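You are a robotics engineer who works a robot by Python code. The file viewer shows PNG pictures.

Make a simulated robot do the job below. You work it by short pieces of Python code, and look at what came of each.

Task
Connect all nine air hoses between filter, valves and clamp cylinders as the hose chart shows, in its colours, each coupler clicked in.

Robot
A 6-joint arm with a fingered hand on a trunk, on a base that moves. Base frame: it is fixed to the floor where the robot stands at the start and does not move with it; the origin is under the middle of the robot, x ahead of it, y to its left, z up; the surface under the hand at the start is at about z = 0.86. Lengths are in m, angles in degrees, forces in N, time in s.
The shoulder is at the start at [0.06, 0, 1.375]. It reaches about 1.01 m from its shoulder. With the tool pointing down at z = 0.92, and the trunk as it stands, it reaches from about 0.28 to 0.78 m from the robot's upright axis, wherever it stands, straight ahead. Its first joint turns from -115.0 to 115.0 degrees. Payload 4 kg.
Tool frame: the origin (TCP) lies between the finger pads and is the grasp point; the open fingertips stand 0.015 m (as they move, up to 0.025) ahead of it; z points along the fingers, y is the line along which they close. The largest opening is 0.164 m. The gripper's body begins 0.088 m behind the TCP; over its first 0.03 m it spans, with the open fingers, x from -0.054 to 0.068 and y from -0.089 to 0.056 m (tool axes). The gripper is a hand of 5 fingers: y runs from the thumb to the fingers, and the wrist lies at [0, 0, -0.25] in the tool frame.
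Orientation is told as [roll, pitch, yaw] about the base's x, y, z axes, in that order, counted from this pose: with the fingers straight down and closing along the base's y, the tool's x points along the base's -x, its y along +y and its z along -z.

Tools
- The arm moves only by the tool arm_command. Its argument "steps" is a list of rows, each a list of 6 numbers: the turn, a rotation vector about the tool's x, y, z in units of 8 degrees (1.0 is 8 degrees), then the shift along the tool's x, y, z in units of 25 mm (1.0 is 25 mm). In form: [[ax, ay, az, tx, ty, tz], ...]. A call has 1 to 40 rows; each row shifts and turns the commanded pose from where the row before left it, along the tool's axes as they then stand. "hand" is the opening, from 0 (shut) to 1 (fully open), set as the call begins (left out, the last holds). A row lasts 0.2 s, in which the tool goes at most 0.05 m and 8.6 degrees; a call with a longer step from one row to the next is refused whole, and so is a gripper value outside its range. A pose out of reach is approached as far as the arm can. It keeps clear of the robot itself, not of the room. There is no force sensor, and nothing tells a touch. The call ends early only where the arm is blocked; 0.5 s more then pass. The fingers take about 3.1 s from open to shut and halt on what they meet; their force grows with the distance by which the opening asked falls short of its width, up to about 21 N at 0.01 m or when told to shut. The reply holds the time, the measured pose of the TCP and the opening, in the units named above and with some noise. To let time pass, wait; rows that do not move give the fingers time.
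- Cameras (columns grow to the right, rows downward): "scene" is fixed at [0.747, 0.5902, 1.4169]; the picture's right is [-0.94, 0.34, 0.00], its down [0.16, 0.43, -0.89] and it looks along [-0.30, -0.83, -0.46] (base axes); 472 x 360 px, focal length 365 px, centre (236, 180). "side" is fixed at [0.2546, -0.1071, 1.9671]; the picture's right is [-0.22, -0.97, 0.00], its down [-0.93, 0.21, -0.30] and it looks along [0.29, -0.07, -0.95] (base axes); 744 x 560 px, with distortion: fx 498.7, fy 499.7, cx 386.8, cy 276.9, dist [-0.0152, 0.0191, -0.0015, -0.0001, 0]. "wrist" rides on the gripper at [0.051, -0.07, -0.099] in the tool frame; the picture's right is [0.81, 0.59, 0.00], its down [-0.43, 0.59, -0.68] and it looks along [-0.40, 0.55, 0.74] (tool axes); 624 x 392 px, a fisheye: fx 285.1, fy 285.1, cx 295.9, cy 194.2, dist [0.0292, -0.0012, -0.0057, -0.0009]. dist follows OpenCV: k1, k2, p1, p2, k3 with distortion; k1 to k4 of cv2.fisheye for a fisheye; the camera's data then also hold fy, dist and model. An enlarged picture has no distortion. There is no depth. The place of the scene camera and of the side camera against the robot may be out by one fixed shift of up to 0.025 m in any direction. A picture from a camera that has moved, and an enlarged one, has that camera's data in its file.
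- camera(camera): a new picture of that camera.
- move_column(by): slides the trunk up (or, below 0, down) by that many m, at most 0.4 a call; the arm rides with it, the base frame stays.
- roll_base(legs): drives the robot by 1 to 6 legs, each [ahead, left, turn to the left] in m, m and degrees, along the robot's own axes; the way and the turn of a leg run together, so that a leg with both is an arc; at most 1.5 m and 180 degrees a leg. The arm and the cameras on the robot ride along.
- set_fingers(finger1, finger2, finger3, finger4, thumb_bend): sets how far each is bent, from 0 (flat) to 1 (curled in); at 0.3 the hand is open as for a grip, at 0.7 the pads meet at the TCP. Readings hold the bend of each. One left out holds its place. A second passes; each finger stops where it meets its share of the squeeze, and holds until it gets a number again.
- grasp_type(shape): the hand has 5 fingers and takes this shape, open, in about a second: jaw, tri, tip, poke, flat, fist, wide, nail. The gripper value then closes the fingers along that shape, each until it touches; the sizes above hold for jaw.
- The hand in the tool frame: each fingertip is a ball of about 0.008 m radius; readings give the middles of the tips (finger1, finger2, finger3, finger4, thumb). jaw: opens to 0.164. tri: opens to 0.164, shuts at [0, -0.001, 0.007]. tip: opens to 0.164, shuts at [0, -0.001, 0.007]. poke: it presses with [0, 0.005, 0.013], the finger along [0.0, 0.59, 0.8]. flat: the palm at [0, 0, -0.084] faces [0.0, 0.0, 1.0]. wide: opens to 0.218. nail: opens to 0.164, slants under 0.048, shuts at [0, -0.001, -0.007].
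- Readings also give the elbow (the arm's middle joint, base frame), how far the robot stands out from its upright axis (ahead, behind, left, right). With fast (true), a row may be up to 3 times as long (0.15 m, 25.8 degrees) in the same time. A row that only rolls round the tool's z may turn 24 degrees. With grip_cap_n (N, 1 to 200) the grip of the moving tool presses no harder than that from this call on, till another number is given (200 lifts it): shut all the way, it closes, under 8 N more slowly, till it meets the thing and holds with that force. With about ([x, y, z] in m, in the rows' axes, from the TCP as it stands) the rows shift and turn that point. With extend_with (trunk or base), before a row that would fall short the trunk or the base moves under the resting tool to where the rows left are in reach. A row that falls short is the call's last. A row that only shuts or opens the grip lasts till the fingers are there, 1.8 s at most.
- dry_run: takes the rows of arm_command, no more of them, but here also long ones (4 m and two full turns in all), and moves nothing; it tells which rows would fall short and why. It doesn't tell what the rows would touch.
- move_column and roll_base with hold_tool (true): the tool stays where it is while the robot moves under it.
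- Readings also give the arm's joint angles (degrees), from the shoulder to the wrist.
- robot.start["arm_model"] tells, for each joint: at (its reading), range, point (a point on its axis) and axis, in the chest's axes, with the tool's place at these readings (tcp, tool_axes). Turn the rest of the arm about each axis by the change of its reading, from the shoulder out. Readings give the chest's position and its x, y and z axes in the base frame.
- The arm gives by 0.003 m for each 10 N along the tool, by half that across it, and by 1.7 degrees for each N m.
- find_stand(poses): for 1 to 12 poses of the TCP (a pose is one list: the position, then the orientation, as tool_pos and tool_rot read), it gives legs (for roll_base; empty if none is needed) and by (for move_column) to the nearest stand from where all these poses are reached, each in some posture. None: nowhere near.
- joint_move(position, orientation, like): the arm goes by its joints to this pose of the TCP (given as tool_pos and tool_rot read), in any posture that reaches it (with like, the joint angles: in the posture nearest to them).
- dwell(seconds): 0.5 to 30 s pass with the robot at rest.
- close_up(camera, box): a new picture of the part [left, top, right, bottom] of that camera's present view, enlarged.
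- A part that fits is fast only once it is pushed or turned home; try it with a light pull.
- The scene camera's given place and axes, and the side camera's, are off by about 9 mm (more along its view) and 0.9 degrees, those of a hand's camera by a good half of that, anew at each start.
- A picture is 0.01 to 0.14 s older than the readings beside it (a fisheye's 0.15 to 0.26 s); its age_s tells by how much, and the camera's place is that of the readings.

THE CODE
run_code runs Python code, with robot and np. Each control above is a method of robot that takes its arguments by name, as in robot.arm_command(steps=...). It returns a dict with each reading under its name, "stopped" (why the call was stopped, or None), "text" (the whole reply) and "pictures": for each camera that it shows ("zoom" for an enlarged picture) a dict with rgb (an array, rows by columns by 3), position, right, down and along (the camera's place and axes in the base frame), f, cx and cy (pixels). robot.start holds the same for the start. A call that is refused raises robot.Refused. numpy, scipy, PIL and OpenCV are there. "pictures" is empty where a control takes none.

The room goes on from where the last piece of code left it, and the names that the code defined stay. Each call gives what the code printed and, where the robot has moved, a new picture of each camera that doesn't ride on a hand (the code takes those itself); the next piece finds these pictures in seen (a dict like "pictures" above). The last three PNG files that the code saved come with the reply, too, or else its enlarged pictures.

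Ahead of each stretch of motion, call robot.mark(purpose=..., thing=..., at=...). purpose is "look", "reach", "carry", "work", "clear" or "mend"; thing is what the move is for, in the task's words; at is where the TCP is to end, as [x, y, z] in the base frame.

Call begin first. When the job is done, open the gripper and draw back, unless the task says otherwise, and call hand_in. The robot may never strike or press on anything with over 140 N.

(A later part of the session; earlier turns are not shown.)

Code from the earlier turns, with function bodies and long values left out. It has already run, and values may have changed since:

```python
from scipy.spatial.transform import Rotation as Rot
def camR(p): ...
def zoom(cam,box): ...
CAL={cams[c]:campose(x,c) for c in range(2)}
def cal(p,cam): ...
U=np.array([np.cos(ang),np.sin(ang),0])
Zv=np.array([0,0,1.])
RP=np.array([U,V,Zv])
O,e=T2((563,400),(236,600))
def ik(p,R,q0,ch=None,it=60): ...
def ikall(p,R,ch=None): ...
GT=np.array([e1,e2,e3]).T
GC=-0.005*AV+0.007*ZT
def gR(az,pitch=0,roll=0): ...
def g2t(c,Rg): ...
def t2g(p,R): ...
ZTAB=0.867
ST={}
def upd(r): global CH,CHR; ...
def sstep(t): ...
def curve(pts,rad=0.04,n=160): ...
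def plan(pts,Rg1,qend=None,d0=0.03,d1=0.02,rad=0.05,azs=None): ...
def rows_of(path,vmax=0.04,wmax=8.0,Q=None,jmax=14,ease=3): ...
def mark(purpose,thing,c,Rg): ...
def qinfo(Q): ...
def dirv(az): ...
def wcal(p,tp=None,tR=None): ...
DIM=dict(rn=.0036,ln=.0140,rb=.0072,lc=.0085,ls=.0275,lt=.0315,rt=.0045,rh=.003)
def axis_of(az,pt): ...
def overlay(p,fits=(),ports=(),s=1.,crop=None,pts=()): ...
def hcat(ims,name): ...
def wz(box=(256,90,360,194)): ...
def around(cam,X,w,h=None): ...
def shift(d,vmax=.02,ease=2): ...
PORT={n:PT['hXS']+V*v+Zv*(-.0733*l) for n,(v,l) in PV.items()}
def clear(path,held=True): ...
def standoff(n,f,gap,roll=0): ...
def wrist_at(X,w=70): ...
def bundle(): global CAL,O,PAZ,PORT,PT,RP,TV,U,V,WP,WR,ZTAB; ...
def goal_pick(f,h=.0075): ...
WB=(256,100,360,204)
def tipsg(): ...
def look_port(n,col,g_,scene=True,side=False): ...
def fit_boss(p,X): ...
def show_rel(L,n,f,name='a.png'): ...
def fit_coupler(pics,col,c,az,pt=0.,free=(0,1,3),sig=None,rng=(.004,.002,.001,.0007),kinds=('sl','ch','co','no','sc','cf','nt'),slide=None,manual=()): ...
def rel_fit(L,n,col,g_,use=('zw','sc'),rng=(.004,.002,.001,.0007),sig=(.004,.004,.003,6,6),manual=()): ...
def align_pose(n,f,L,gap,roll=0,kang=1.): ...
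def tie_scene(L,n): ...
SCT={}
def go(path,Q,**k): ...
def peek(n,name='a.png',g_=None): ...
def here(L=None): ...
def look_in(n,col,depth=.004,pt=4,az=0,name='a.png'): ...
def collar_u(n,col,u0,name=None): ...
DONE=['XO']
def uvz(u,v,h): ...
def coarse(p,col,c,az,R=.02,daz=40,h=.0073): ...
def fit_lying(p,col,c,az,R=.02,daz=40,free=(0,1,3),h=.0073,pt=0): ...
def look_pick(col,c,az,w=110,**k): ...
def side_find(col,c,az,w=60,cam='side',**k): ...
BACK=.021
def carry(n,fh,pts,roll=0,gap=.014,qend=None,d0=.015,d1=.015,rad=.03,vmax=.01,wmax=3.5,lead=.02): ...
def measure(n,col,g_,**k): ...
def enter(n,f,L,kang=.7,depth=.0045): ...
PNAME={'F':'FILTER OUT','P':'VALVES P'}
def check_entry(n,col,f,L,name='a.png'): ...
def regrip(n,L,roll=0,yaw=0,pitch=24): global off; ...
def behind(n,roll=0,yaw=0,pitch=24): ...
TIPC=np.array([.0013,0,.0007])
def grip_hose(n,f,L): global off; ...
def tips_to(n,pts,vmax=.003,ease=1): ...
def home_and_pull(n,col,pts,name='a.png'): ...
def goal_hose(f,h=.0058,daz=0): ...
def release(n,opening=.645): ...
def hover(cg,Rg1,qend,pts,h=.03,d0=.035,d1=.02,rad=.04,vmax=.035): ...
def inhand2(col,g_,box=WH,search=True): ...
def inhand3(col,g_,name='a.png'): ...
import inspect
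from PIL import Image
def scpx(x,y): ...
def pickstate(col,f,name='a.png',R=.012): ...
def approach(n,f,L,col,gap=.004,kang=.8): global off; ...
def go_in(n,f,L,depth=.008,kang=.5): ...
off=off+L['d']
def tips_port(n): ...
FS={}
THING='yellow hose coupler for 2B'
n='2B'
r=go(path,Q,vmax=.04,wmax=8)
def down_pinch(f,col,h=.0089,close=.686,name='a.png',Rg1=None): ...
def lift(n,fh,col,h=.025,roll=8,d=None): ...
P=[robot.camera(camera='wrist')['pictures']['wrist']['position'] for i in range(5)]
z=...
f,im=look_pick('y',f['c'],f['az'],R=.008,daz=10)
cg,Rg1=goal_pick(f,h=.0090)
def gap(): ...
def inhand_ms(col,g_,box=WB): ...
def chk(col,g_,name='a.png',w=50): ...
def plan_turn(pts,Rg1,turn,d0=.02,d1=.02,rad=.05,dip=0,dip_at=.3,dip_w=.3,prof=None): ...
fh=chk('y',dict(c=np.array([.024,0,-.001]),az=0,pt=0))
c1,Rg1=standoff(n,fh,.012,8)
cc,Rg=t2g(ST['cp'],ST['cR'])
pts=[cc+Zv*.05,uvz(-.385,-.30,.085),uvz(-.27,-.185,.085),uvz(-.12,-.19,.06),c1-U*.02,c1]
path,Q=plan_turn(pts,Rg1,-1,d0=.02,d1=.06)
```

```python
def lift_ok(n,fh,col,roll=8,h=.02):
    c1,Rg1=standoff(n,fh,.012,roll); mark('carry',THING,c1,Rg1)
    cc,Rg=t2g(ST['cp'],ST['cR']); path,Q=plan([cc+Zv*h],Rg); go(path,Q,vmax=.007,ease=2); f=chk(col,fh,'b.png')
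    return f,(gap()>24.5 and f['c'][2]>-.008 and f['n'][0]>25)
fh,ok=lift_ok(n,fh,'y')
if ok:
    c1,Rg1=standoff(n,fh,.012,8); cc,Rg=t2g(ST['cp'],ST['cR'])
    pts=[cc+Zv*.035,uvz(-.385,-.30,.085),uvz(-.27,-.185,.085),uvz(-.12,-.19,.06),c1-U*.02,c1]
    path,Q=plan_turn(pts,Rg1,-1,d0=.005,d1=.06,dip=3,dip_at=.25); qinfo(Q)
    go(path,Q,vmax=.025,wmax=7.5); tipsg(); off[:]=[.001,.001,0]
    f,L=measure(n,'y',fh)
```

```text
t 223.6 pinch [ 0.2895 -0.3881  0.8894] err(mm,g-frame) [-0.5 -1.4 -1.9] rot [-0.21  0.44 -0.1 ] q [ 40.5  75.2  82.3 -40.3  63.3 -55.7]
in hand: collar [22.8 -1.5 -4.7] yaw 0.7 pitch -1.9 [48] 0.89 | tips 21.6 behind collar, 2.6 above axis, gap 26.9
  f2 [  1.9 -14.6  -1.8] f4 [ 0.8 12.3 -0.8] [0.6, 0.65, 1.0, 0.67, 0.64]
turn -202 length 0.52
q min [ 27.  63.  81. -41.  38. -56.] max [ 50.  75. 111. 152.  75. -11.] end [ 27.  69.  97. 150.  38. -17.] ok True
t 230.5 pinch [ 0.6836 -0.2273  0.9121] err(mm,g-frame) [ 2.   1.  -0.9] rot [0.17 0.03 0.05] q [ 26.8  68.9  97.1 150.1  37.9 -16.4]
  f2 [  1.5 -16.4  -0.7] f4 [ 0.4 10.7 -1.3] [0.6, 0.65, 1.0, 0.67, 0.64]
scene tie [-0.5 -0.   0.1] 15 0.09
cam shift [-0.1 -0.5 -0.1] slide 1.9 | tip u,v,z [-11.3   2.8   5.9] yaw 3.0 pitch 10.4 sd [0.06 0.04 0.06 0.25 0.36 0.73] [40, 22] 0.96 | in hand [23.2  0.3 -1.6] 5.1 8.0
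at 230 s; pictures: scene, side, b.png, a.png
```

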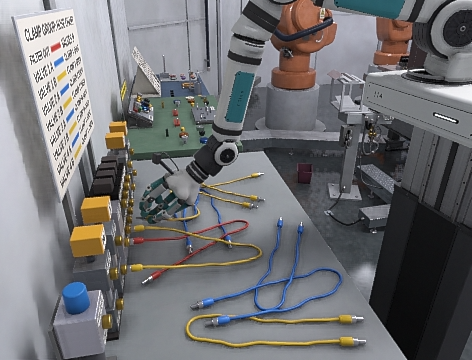

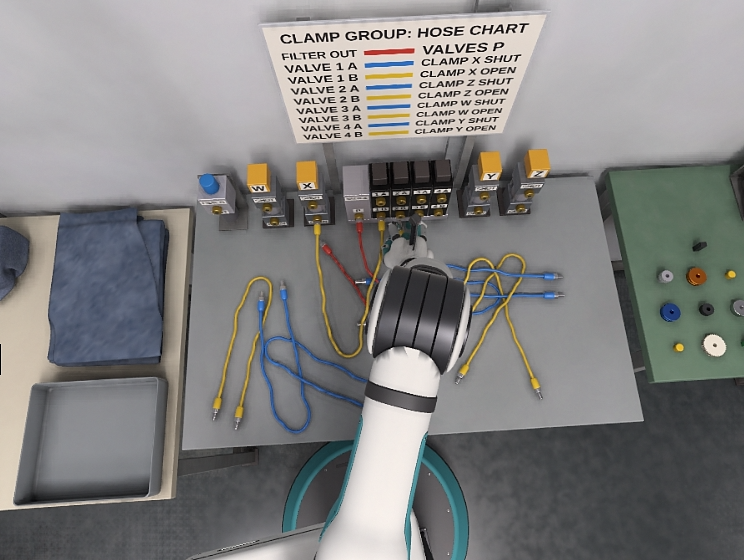

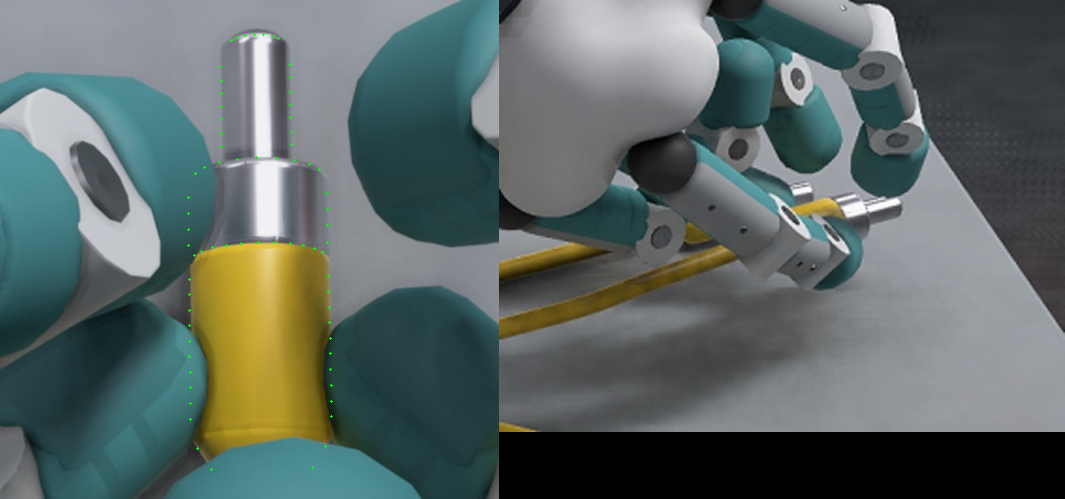

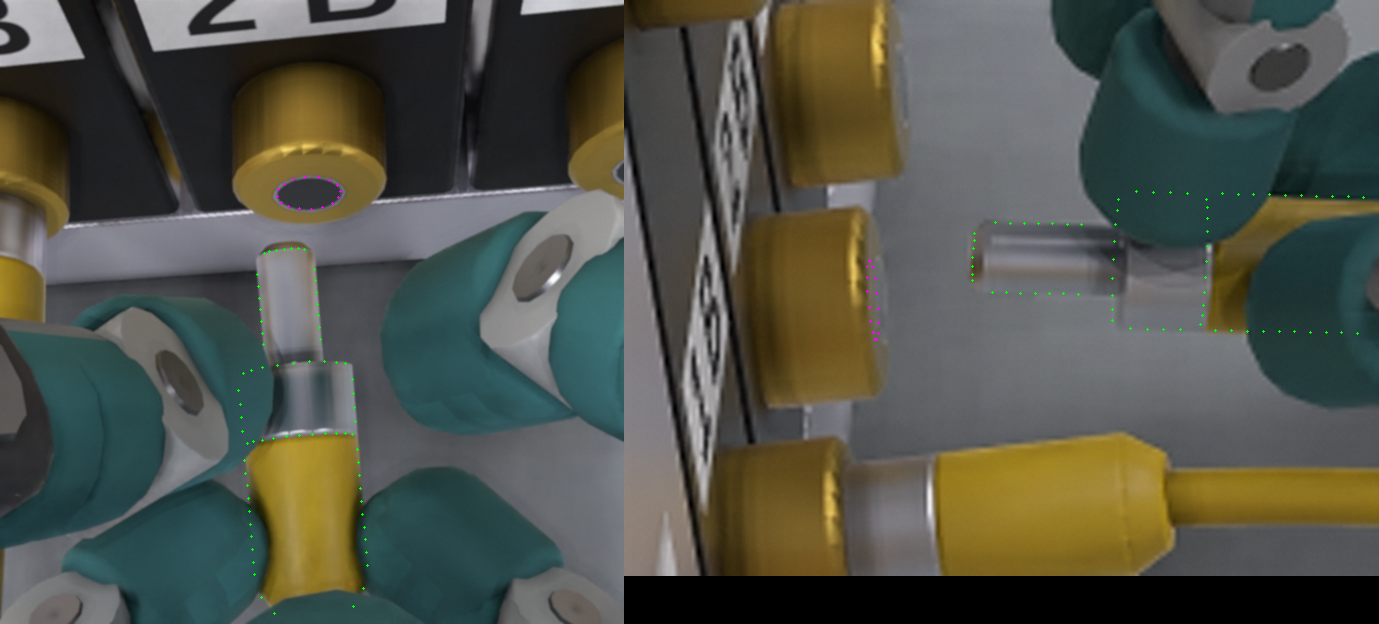

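```python
def insert(n,f,L,col,kang=.75):
    f,L=approach(n,f,L,col,kang=kang)
    good=f['n'][0]>25 and np.abs(f['tip'][1:]).max()<.0025 and -.007<f['tip'][0]<-.0012
    if good:
        go_in(n,f,L); g=look_entry(n,col,f,L)
    return f,L,good
def look_entry(n,col,f,L,name='b.png'):
    L2=look_port(n,col,f['g']); sc=L2['sc']; sc['position']=sc['position']+SCT.get(n,np.zeros(3))
    best=None
    for u0 in (-.0115,-.0095,-.0135,-.0155):
        g=fit_coupler([sc],col,PORT[n]+U*u0,PAZ,f['pt']*.7,free=(0,1,2,4),sig=(.002,.001,.001,1,3),kinds=('sl','co','sc'))
        if best is None or g['n'][0]>best['n'][0]: best=g
    print('entry: collar u %.1f'%((best['c']-PORT[n])@U*1000),best['n']); hcat([overlay(L2['z'],s=.8),overlay(sc,[best],s=1.3)],name); return best
f,L,good=insert(n,f,L,'y')
```

```text
t 231.6 pinch [ 0.6897 -0.23    0.9122] err(mm,g-frame) [1.1 0.9 0.1] rot [-0.05 -0.09  0.09] q [ 25.2  67.   94.4 147.7  25.9 -10.1]
  f2 [  1.5 -16.4  -0.7] f4 [ 0.4 10.7 -1.3] [0.6, 0.65, 1.0, 0.67, 0.64]
scene tie [-0.6 -0.1  0.2] 16 0.09
cam shift [-1.   0.  -0.4] slide 0.9 | tip u,v,z [-5.2 -0.1  1.8] yaw 0.5 pitch 5.1 sd [0.05 0.04 0.09 0.24 0.42 0.73] [41, 19] 1.0 | in hand [22.9  0.5 -0.1] 5.2 10.5
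t 233.1 pinch [ 0.7018 -0.2311  0.912 ] err(mm,g-frame) [-0.1  1.5 -0.2] rot [ 0.17  0.17 -0.2 ] q [ 24.4  67.3  90.9 142.3  20.5  -3.3]
  f2 [  1.2 -14.3  -2.2] f4 [ 0.1 11.2 -1.3] [0.6, 0.65, 1.0, 0.67, 0.64]
entry: collar u -11.9 [12]
at 233 s; pictures: scene, side, a.png, b.png
```

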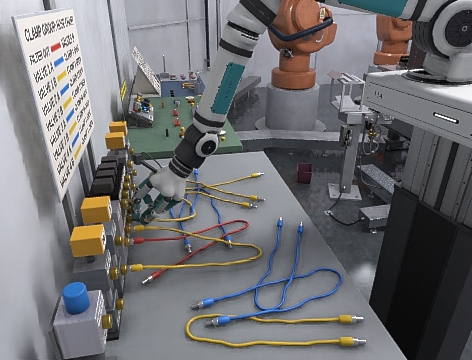

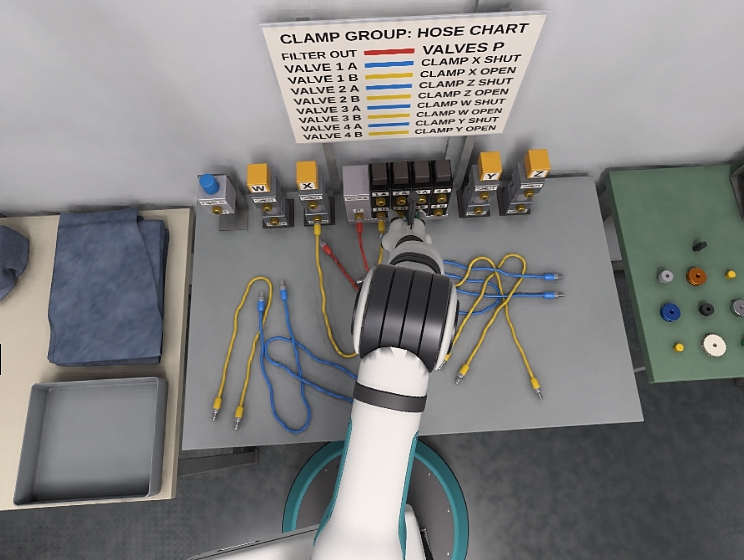

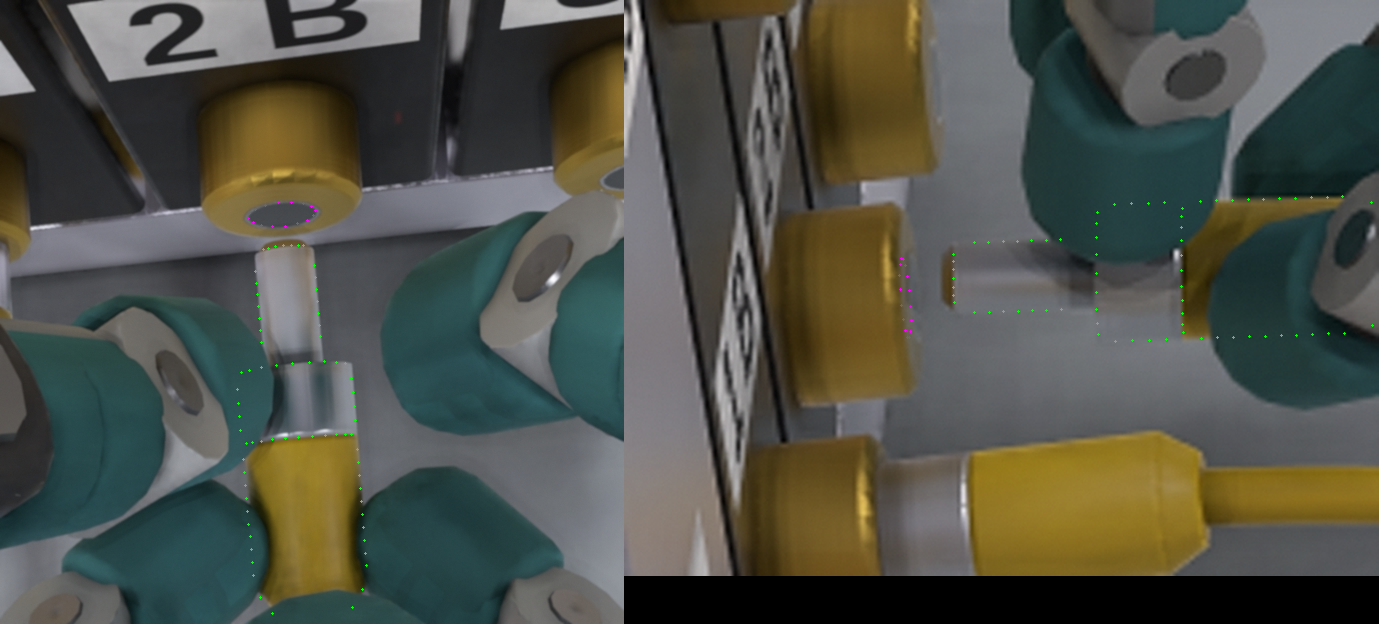

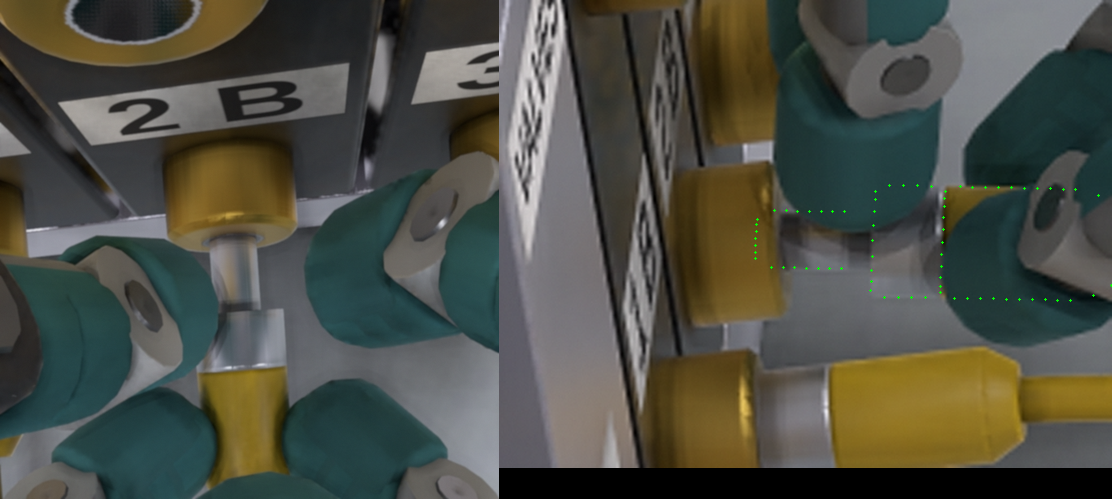

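```python
def to_behind(n,col,f,L,roll,yaw=0,pitch=22):
    global off
    off=off+L['d']; L['d']=np.zeros(3)
    upd(robot.set_fingers(finger2=.638,finger4=.638))
    behind(n,roll=roll,yaw=yaw,pitch=pitch); tips_port(n)
    best=None
    return look_in(n,col,depth=.0045,pt=6,az=0)
f,L=to_behind(n,'y',f,L,roll=8); print(off)
```

```text
q min [ 25.  67.  91. 142.  21. -26.] max [ 28.  81.  96. 158.  66.  -4.] end [ 28.  81.  95. 158.  66. -26.] ok True
max u (mm) [  7.   4.   1.  -3.  -8. -12. -17. -22. -27. -31. -33.] worst 7
min h (mm) [38. 38. 37. 36. 35. 34. 33. 32. 31. 26. 24.] worst 24
nose pitch [-9, -9, -7, -3, 1, 6, 10, 15, 18, 21, 22]
t 236.5 pinch [ 0.6782 -0.2288  0.9028] err(mm,g-frame) [ 0.6  0.7 -0.2] rot [ 0.14 -0.14 -0.13] q [ 28.   80.5  94.6 157.7  65.9 -25.3]
  f2 [ -2.1 -21.3  -2. ] f4 [-1.7 21.8 -0.4] [0.6, 0.63, 1.0, 0.63, 0.64]
   tips mid (reading) [-54.3   0.5  -7.7] f2 [-54.2 -20.7 -11.6] f4 [-54.4  21.7  -3.9]
cam shift [0.4 0.3 0.5] collar [-12.2  -0.4  -1.5] rear [-44.3  -1.3  -5.8] yaw 1.7 pitch 7.6 [26, 30] 0.87
[-0.0002  0.0008 -0.0005]
at 236 s; pictures: scene, side, a.png
```

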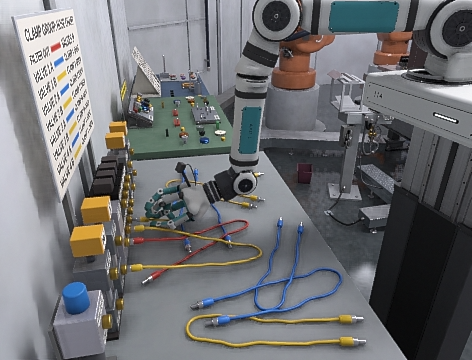

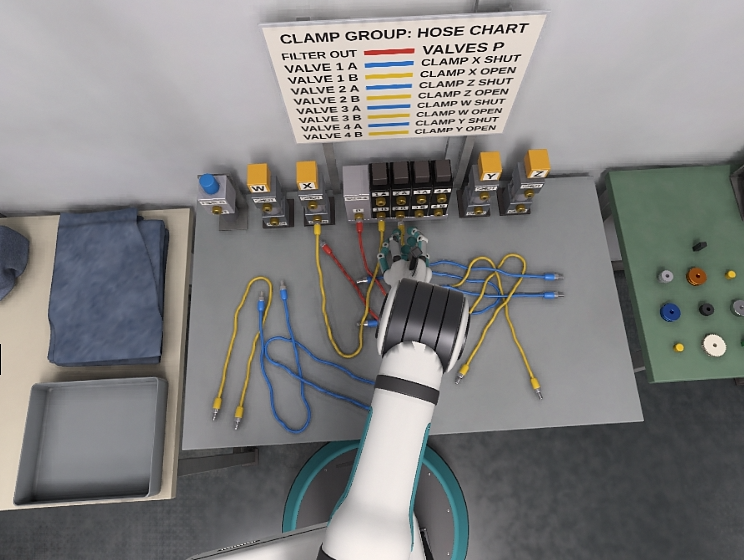

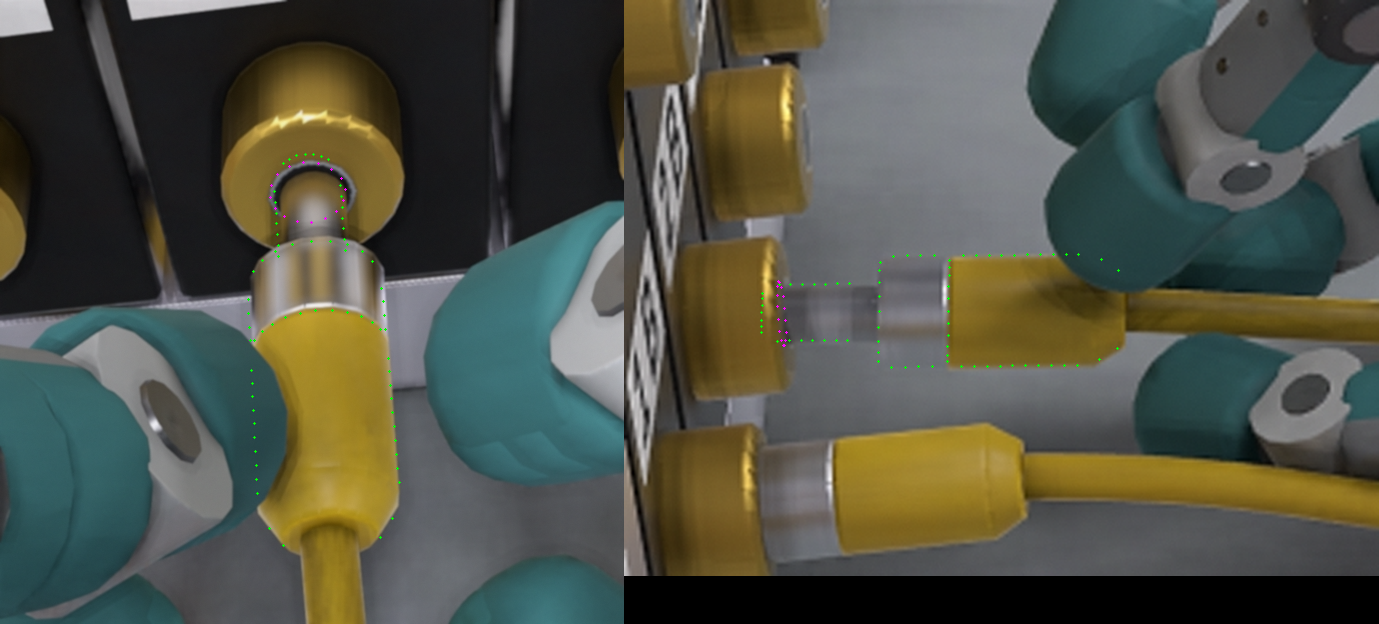

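```python
def collar_ms(n,col,us=(-.0003,-.002,-.004,-.006,-.009)):
    sc=around('scene',PORT[n]-U*.028,min(70,365*.105/np.linalg.norm(PORT[n]-CAL['scene'][0]))); sc['position']=sc['position']+SCT.get(n,np.zeros(3)); best=None
    for u0 in us:
        try: g=fit_coupler([sc],col,PORT[n]+U*u0,PAZ,0,free=(0,1,2,4),sig=(.002,.0007,.0005,1,2),kinds=('sl','co','sc'))
        except Exception: continue
        if best is None or g['n'][0]*g['inl']>best['n'][0]*best['inl']: best=g
    u=(best['c']-PORT[n])@U; print('   collar u %.1f pitch %.1f'%(u*1000,best['pt']),best['n'],'give',np.round(RP@(ST['p']-ST['cp'])*1000,1)); return u,best,overlay(sc,[best],s=1.2)
def press1(n,col,f,L,name='a.png'):
    global off
    d=RP@L['d']; off=off+RP.T@np.array([d[0]*.5,d[1],d[2]*.3]); L['d']=np.zeros(3)
    ax=axis_of(f['az'],f['pt']); T=f['c']-ax*(DIM['lt']+.0085)+Zv*.0004; cc,Rg=t2g(ST['cp']+off,ST['cR']); d=T-(cc+Rg@TIPC); print('correction',np.round(RP@d*1000,1))
    if np.linalg.norm((RP@d)[1:])>.0008 or (RP@d)[0]<-.001: shift(d,vmax=.005,ease=1)
    upd(robot.set_fingers(finger2=0.70,finger4=0.70)); tips_port(n)
    tips_to(n,[(-.047,-.0003,-.0002),(-.038,-.0003,.0008),(-.030,-.0003,.0019)]); m=tips_port(n)
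    u,g,i0=collar_ms(n,col); hcat([i0,overlay(wrist_at(PORT[n]-U*.025,120),s=.7)],name); return m,u,g
m,u,g=press1(n,'y',f,L)
```

```text
correction [ 0.1 -1.7 -1.2]
t 236.9 pinch [ 0.6772 -0.2281  0.9016] err(mm,g-frame) [-0.6  2.8 -0.1] rot [ 0.14 -0.14 -0.13] q [ 28.2  80.7  94.4 157.6  65.9 -25.2]
   tips mid (reading) [-52.4  -0.6  -6.3] f2 [-52.6  -9.9  -7.8] f4 [-52.2   8.7  -4.8]
t 240.5 pinch [ 0.6938 -0.2311  0.9089] err(mm,g-frame) [-6.3  1.2  1.3] rot [ 0.23  0.44 -0.1 ] q [ 27.4  79.9  92.6 157.9  62.9 -24.2]
  f2 [ 1.8 -9.6  0.8] f4 [1.6 8.9 2.5] [0.6, 0.68, 1.0, 0.69, 0.64]
   tips mid (reading) [-36.2  -0.3   2.3] f2 [-35.8  -9.4   0.2] f4 [-36.6   8.7   4.4]
   collar u -0.9 pitch -2.0 [26] give [-6.3  1.4 -0.9]
at 241 s; pictures: scene, side, a.png
```

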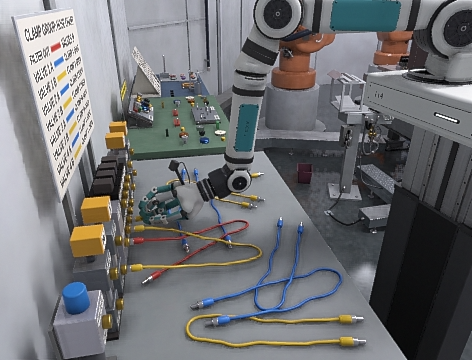

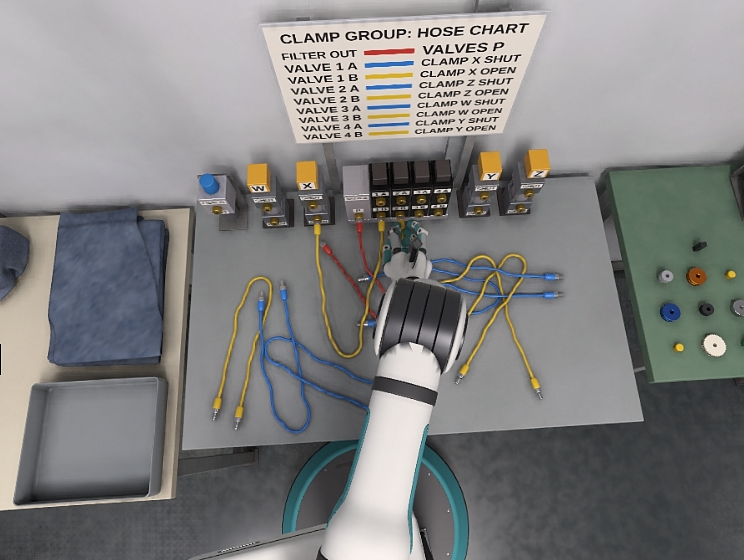

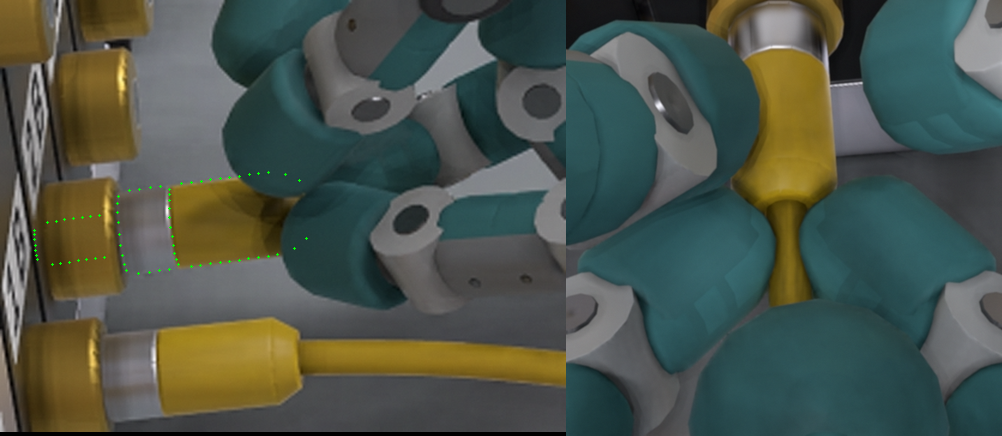

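```python
def press2(n,col,m,name='a.png',uend=-.0245):
    cc,Rg=t2g(ST['cp']+off,ST['cR']); now=RP@(cc+Rg@TIPC-PORT[n])
    z=now[2]+.0005-np.clip(m[2]-.0005,-.003,.003)*.6; v=now[1]-np.clip(m[1],-.003,.003)*.3
    tips_to(n,[(uend,v,z)],vmax=.0025); tips_port(n); u,g,i0=collar_ms(n,col); ims=[i0]; ok=u>-.0009 and g['n'][0]>=12
    if ok:
        robot.mark(purpose='work',thing=THING+', light pull at '+PNAME[n],at=[float(v) for v in ST['cp']-U*.021])
        shift(-U*.021-Zv*z*.8,vmax=.005,ease=2); tips_port(n); u,g,i1=collar_ms(n,col); ims.append(i1)
    ims.append(overlay(wrist_at(PORT[n]-U*.02,120),s=.7)); hcat(ims,name); return ok and u>-.0009
print(press2(n,'y',m))
```

```text
t 241.7 pinch [ 0.6946 -0.2299  0.9076] err(mm,g-frame) [-11.2   2.3   2.3] rot [ 0.32  0.56 -0.09] q [ 27.1  80.1  92.1 158.   62.4 -24. ]
  f2 [  2.4 -10.    1.4] f4 [2.2 6.9 2.4] [0.6, 0.68, 1.0, 0.7, 0.64]
   tips mid (reading) [-35.2  -0.3   1.2] f2 [-34.8  -8.6  -0.5] f4 [-35.5   8.    2.9]
   collar u -0.6 pitch -0.3 [29] give [-11.2   2.6  -1.6]
t 243.3 pinch [ 0.6882 -0.229   0.908 ] err(mm,g-frame) [ 2.8  2.3 -1.8] rot [ 0.29 -0.28  0.14] q [ 27.8  79.8  94.  157.8  64.8 -24.8]
   tips mid (reading) [-41.5   1.8   0.5] f2 [-41.5  -7.9  -1.7] f4 [-41.6  11.5   2.6]
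   collar u -0.5 pitch 0.3 [30] give [ 3.2  2.4 -0.2]
True
at 243 s; pictures: scene, side, a.png
```

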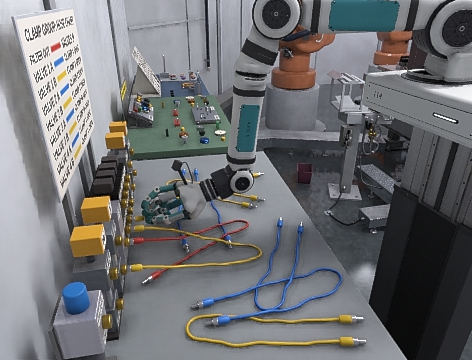

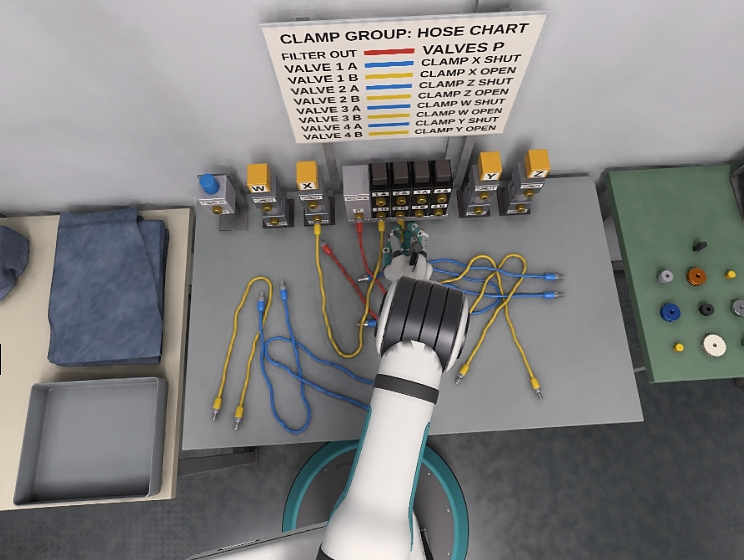

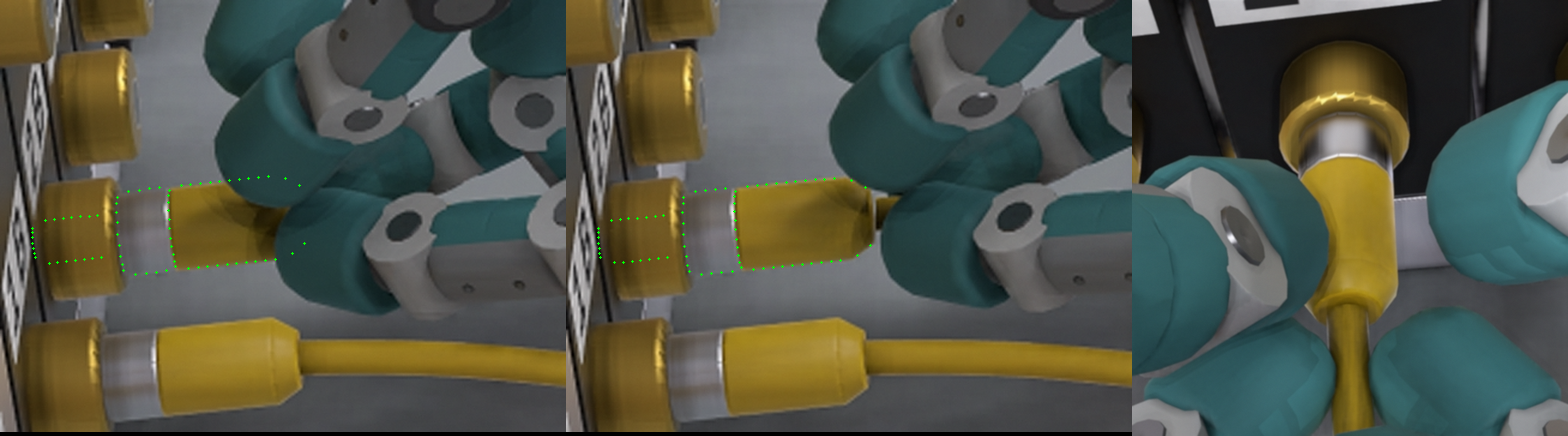

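```python
DONE.append('2B')
print(SCT)
ims=[]
for nm,col in (('XO','y'),('P','r'),('1B','y'),('2B','y')):
    u,g,i0=collar_ms(nm,col,us=(0,)); d=np.linalg.norm(PORT[nm]-CAL['scene'][0])
    sc=around('scene',PORT[nm]-U*.002,365*.04/d); ims.append(overlay(sc,s=.85))
hcat(ims,'a.png')
```

```text
{'XO': array([0.0003, 0.    , 0.0001]), 'P': array([ 0.0003, -0.    ,  0.0002]), '1B': array([-0.0005, -0.    ,  0.0002]), '2B': array([-0.0006, -0.    ,  0.0002])}
   collar u 0.2 pitch 0.6 [32] give [ 3.2  2.4 -0.2]
   collar u 0.4 pitch 0.0 [27] give [ 3.2  2.4 -0.2]
   collar u -0.3 pitch 0.4 [31] give [ 3.2  2.4 -0.2]
   collar u -0.6 pitch -0.2 [25] give [ 3.2  2.4 -0.2]
at 243 s; pictures: a.png
```

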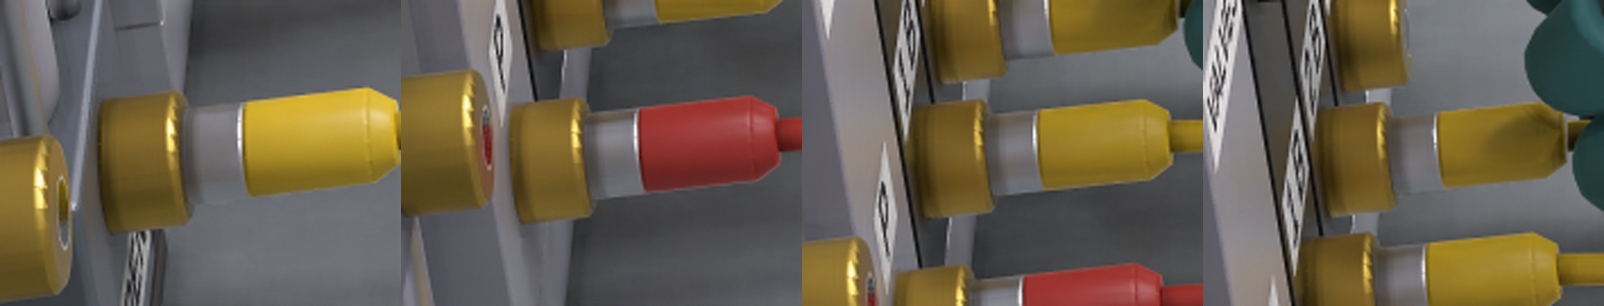

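```python
f26=FS['y26']; cg,Rg1=goal_pick(f26,h=.009)
for p_ in (0,-3,-5): print(p_,ikall(*g2t(cg,Rg1@gR(0,p_)))[0],ikall(*g2t(cg+Zv*.07,Rg1@gR(0,p_)))[0])
Rg1=Rg1@gR(0,-4); cc,Rg=t2g(ST['cp'],ST['cR']); off[:]=[.001,.0008,-.001]
pts=[cc+Zv*.045-U*.012,uvz(-.17,-.19,.115),uvz(-.29,-.24,.09),cg-off+Zv*.028]
path,Q=plan_turn(pts,Rg1,+1,d0=.03,d1=.02); qinfo(Q); clear(path,False); print(len(rows_of(path,Q=Q,vmax=.035,wmax=8)))
```

```text
0 (array([ 41.,  86.,  61.,   5.,  81., -32.]), False) (array([ 41.,  75.,  71.,   5.,  82., -32.]), False)
-3 (array([ 41.,  83.,  65.,   5.,  77., -32.]), True) (array([ 41.,  73.,  75.,   5.,  78., -32.]), True)
-5 (array([ 41.,  81.,  68.,   5.,  73., -32.]), True) (array([ 41.,  71.,  77.,   5.,  75., -32.]), True)
turn 145 length 0.35
q min [ 28.  68.  71.   5.  60. -32.] max [ 47.  80. 103. 158.  80.  -5.] end [ 41.  78.  71.   5.  75. -32.] ok True
max u (mm) [ -26.  -38.  -61.  -89. -118. -147. -164. -149. -133. -128. -139.] worst -26
min h (mm) [30. 60. 84. 92. 97. 97. 92. 86. 73. 53. 28.] worst 28
nose pitch [22, 22, 19, 16, 13, 10, 6, 3, -1, -3, -4]
22
at 243 s; pictures: none, as the robot has not moved
```

```python
def leave(opening=.642):
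    cc,Rg=t2g(ST['cp'],ST['cR']); mark('clear',THING+' at '+PNAME[n],cc-U*.012+Zv*.045,Rg); upd(robot.set_fingers(finger2=opening,finger4=opening))
path,Q=plan_turn(pts,Rg1,+1,d0=.03,d1=.02,dip=6,dip_at=.65,dip_w=.35); qinfo(Q)
leave(); THING='yellow hose coupler for 4B'; n='4B'
mark('reach',THING,cg,Rg1); r=go(path,Q,vmax=.035,wmax=8); tipsg()
def pickstate(col,f,name='a.png',R=.012,daz=20):
    z=wrist_at(np.array(f['c'])-dirv(f['az'])*.012,110); zw=wcal(z,ST['cp']+off,ST['cR']); f=fit_lying(zw,col,f['c'],f['az'],R=R,daz=daz)
    g=fit_coupler([zw],col,f['c'],f['az'],0,free=(0,1,2,3),sig=(.004,.004,.01,6,6)); cc,Rg=t2g(ST['cp']+off,ST['cR'])
    f['dz_cam']=ZTAB+.0073-g['c'][2]; f['dz_read']=(ST['p']-ST['cp']-off)[2]
    print('pinch goal in hand frame',np.round(Rg.T@(goal_pick(f,.008)[0]-cc)*1000,1),'daz %.1f'%((f['az']-np.degrees(np.arctan2(Rg[1,0],Rg[0,0]))+180)%360-180),'| hand higher than thought: camera %.1f reading %.1f'%(f['dz_cam']*1000,f['dz_read']*1000))
    w=robot.camera(camera='wrist')['pictures']['wrist']['rgb'][20:330,130:490]
    hcat([overlay(zw,[f],s=.75),np.array(Image.fromarray(w).resize((540,465),Image.BICUBIC))],name); return f
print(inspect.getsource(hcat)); 
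f=pickstate('y',f26,R=.02)
```

```text
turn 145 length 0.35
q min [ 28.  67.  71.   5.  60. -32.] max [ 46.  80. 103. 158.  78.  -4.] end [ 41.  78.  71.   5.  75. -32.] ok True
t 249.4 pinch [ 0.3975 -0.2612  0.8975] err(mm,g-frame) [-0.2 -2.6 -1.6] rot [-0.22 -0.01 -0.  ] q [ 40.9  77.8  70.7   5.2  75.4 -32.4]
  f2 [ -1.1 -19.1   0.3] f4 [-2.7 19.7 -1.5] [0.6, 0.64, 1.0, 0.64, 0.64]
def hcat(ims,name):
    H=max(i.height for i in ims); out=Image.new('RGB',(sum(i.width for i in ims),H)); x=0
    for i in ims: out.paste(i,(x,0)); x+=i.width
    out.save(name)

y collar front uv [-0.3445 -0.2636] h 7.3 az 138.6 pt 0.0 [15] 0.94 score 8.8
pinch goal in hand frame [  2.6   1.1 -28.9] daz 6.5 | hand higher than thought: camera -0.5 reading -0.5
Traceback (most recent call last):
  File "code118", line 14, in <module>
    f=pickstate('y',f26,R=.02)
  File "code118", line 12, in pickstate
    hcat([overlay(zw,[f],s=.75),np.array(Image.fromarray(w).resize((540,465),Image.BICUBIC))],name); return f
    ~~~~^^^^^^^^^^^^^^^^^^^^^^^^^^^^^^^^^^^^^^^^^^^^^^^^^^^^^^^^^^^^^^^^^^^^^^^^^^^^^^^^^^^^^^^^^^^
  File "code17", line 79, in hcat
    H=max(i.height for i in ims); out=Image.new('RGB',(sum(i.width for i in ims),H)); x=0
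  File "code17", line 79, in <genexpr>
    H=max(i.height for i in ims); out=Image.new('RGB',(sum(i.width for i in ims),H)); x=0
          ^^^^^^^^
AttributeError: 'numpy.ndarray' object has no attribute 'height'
at 249 s; pictures: scene, side, 566_zoom.png
```

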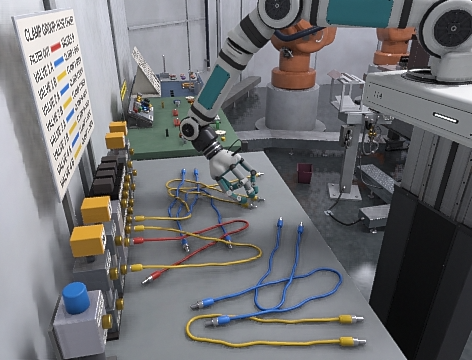

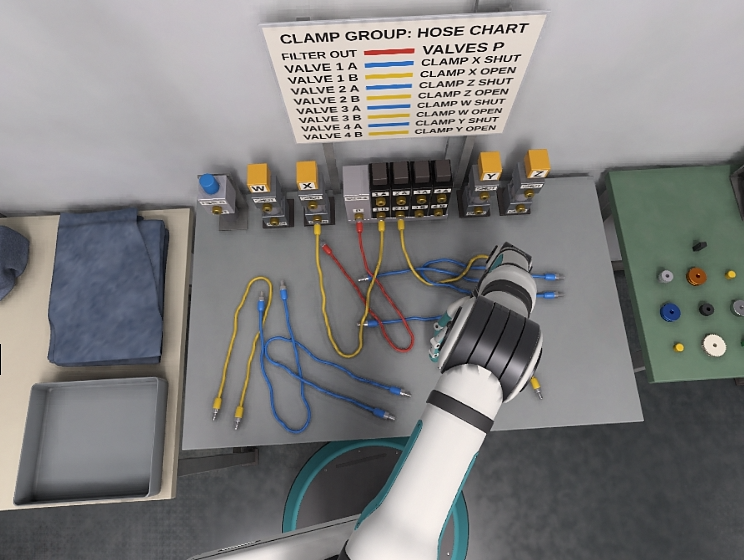

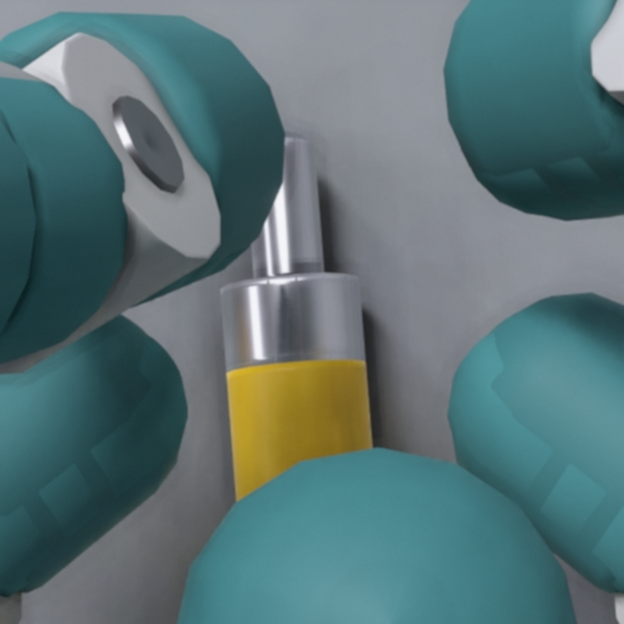

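```python
def fit_ms(zw,col,c,az,R=.012,daz=20):
    c0,az0,s=coarse(zw,col,np.array(c),az,R,daz,.0073); best=None
    for dx in (0,-.004,.004,-.008,.008,-.012,.012):
        for da in (0,-5,5):
            try: f=fit_coupler([zw],col,c0+dirv(az0)*dx,az0+da,0,free=(0,1,3),sig=(.004,.004,.003,6,6))
            except Exception: continue
            sc=f['n'][0]*f['inl']
            if best is None or sc>best[0]: best=(sc,f)
        if best and best[0]>42: break
    f=best[1]; print(col,'collar uv',np.round((RP@(f['c']-O))[:2],4),'az %.1f'%f['az'],f['n'],round(f['inl'],2)); return f
def pickstate(col,f,name='a.png',R=.012,daz=20):
    z=wrist_at(np.array(f['c'])-dirv(f['az'])*.010,110); zw=wcal(z,ST['cp']+off,ST['cR']); f=fit_ms(zw,col,f['c'],f['az'],R,daz)
    g=fit_coupler([zw],col,f['c'],f['az'],0,free=(0,1,2,3),sig=(.004,.004,.01,6,6)); cc,Rg=t2g(ST['cp']+off,ST['cR'])
    f['dz_cam']=ZTAB+.0073-g['c'][2]; f['dz_read']=(ST['p']-ST['cp']-off)[2]
    print('pinch goal in hand frame',np.round(Rg.T@(goal_pick(f,.008)[0]-cc)*1000,1),'daz %.1f'%((f['az']-np.degrees(np.arctan2(Rg[1,0],Rg[0,0]))+180)%360-180),'| hand higher than thought: camera %.1f reading %.1f'%(f['dz_cam']*1000,f['dz_read']*1000))
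    w=robot.camera(camera='wrist')['pictures']['wrist']['rgb'][20:330,130:490]
    hcat([overlay(zw,[f],s=.75),Image.fromarray(w).resize((540,465),Image.BICUBIC)],name); return f
f=pickstate('y',f26,R=.02)
hcat([overlay(cal(zoom('scene',[130,160,280,240]),'scene'),s=2.4)],'b.png')
```

```text
y collar uv [-0.337  -0.2678] az 136.9 [47] 1.0
pinch goal in hand frame [ -5.9   0.4 -29.5] daz 4.7 | hand higher than thought: camera 0.3 reading -0.5
at 249 s; pictures: a.png, b.png
```

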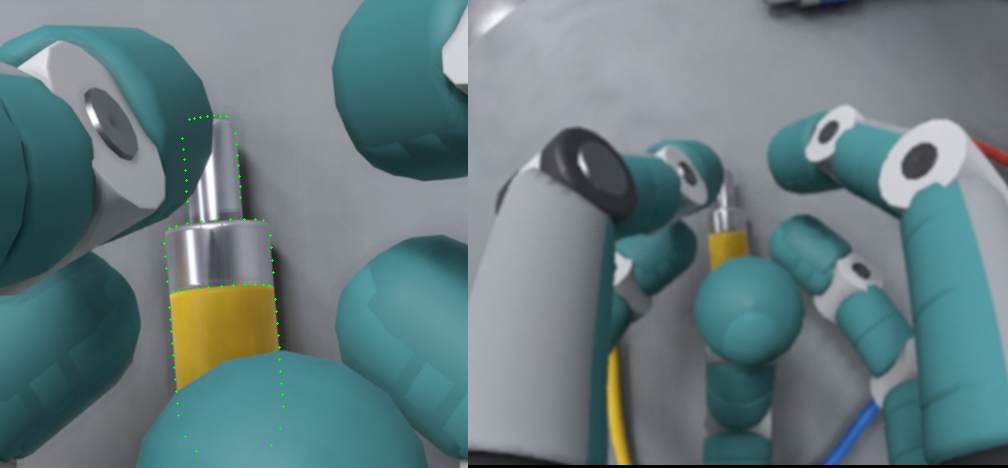

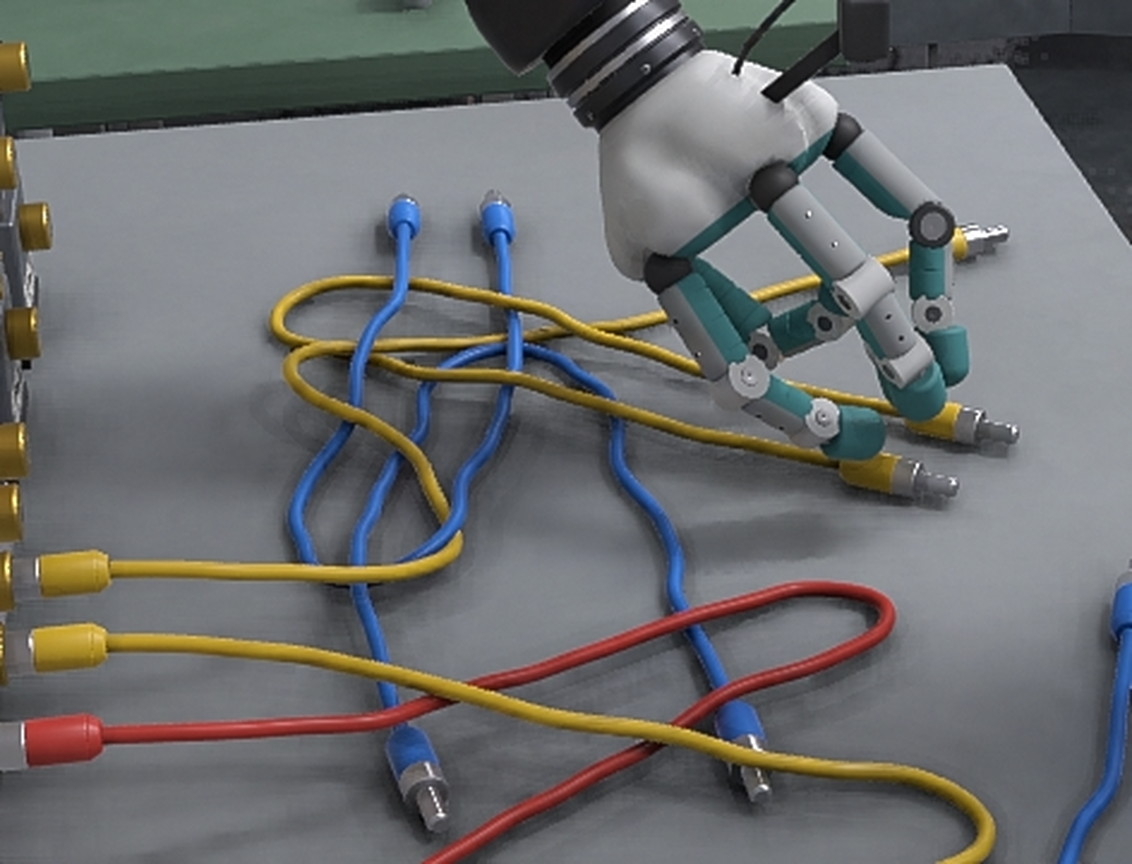

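```python
def down_pinch(f,col,h=.0085,close=.694,pitch=0,yaw=0,name='a.png'):
    off[2]+=np.clip(.5*f['dz_cam']+.5*f['dz_read'],-.002,.002)
    cg,Rg1=goal_pick(f,h=h); Rg1=Rg1@gR(yaw,pitch); mark('reach',THING,cg,Rg1)
    path,Q=plan([cg-off+Zv*.013,cg-off],Rg1,d0=0,d1=.009,rad=.004); r=go(path,Q,vmax=.008,wmax=4); tipsg()
    upd(robot.set_fingers(finger2=close,finger4=close))
    a=Rg1.T@dirv(f['az'])
    return chk(col,dict(c=a*(BACK+.002)-Zv*.001,az=np.degrees(np.arctan2(a[1],a[0])),pt=np.degrees(np.arcsin(a[2]))),name)
fh=down_pinch(f,'y',pitch=-3)
```

```text
t 251.1 pinch [ 0.4017 -0.2668  0.8701] err(mm,g-frame) [ 0.5 -2.5 -0.5] rot [-0.33  0.11  0.01] q [ 39.6  83.8  62.9   2.7  78.1 -34.3]
  f2 [ -1.1 -19.1   0.3] f4 [-2.7 19.7 -1.5] [0.6, 0.64, 1.0, 0.64, 0.64]
in hand: collar [23.6 -0.4 -1.6] yaw -2.5 pitch 2.5 [37] 1.0 | tips 21.1 behind collar, 2.4 above axis, gap 26.0
  f2 [  2.7 -12.3  -0.6] f4 [ 2.2 13.7  0.3] [0.6, 0.66, 1.0, 0.66, 0.64]
at 252 s; pictures: scene, side, a.png
```

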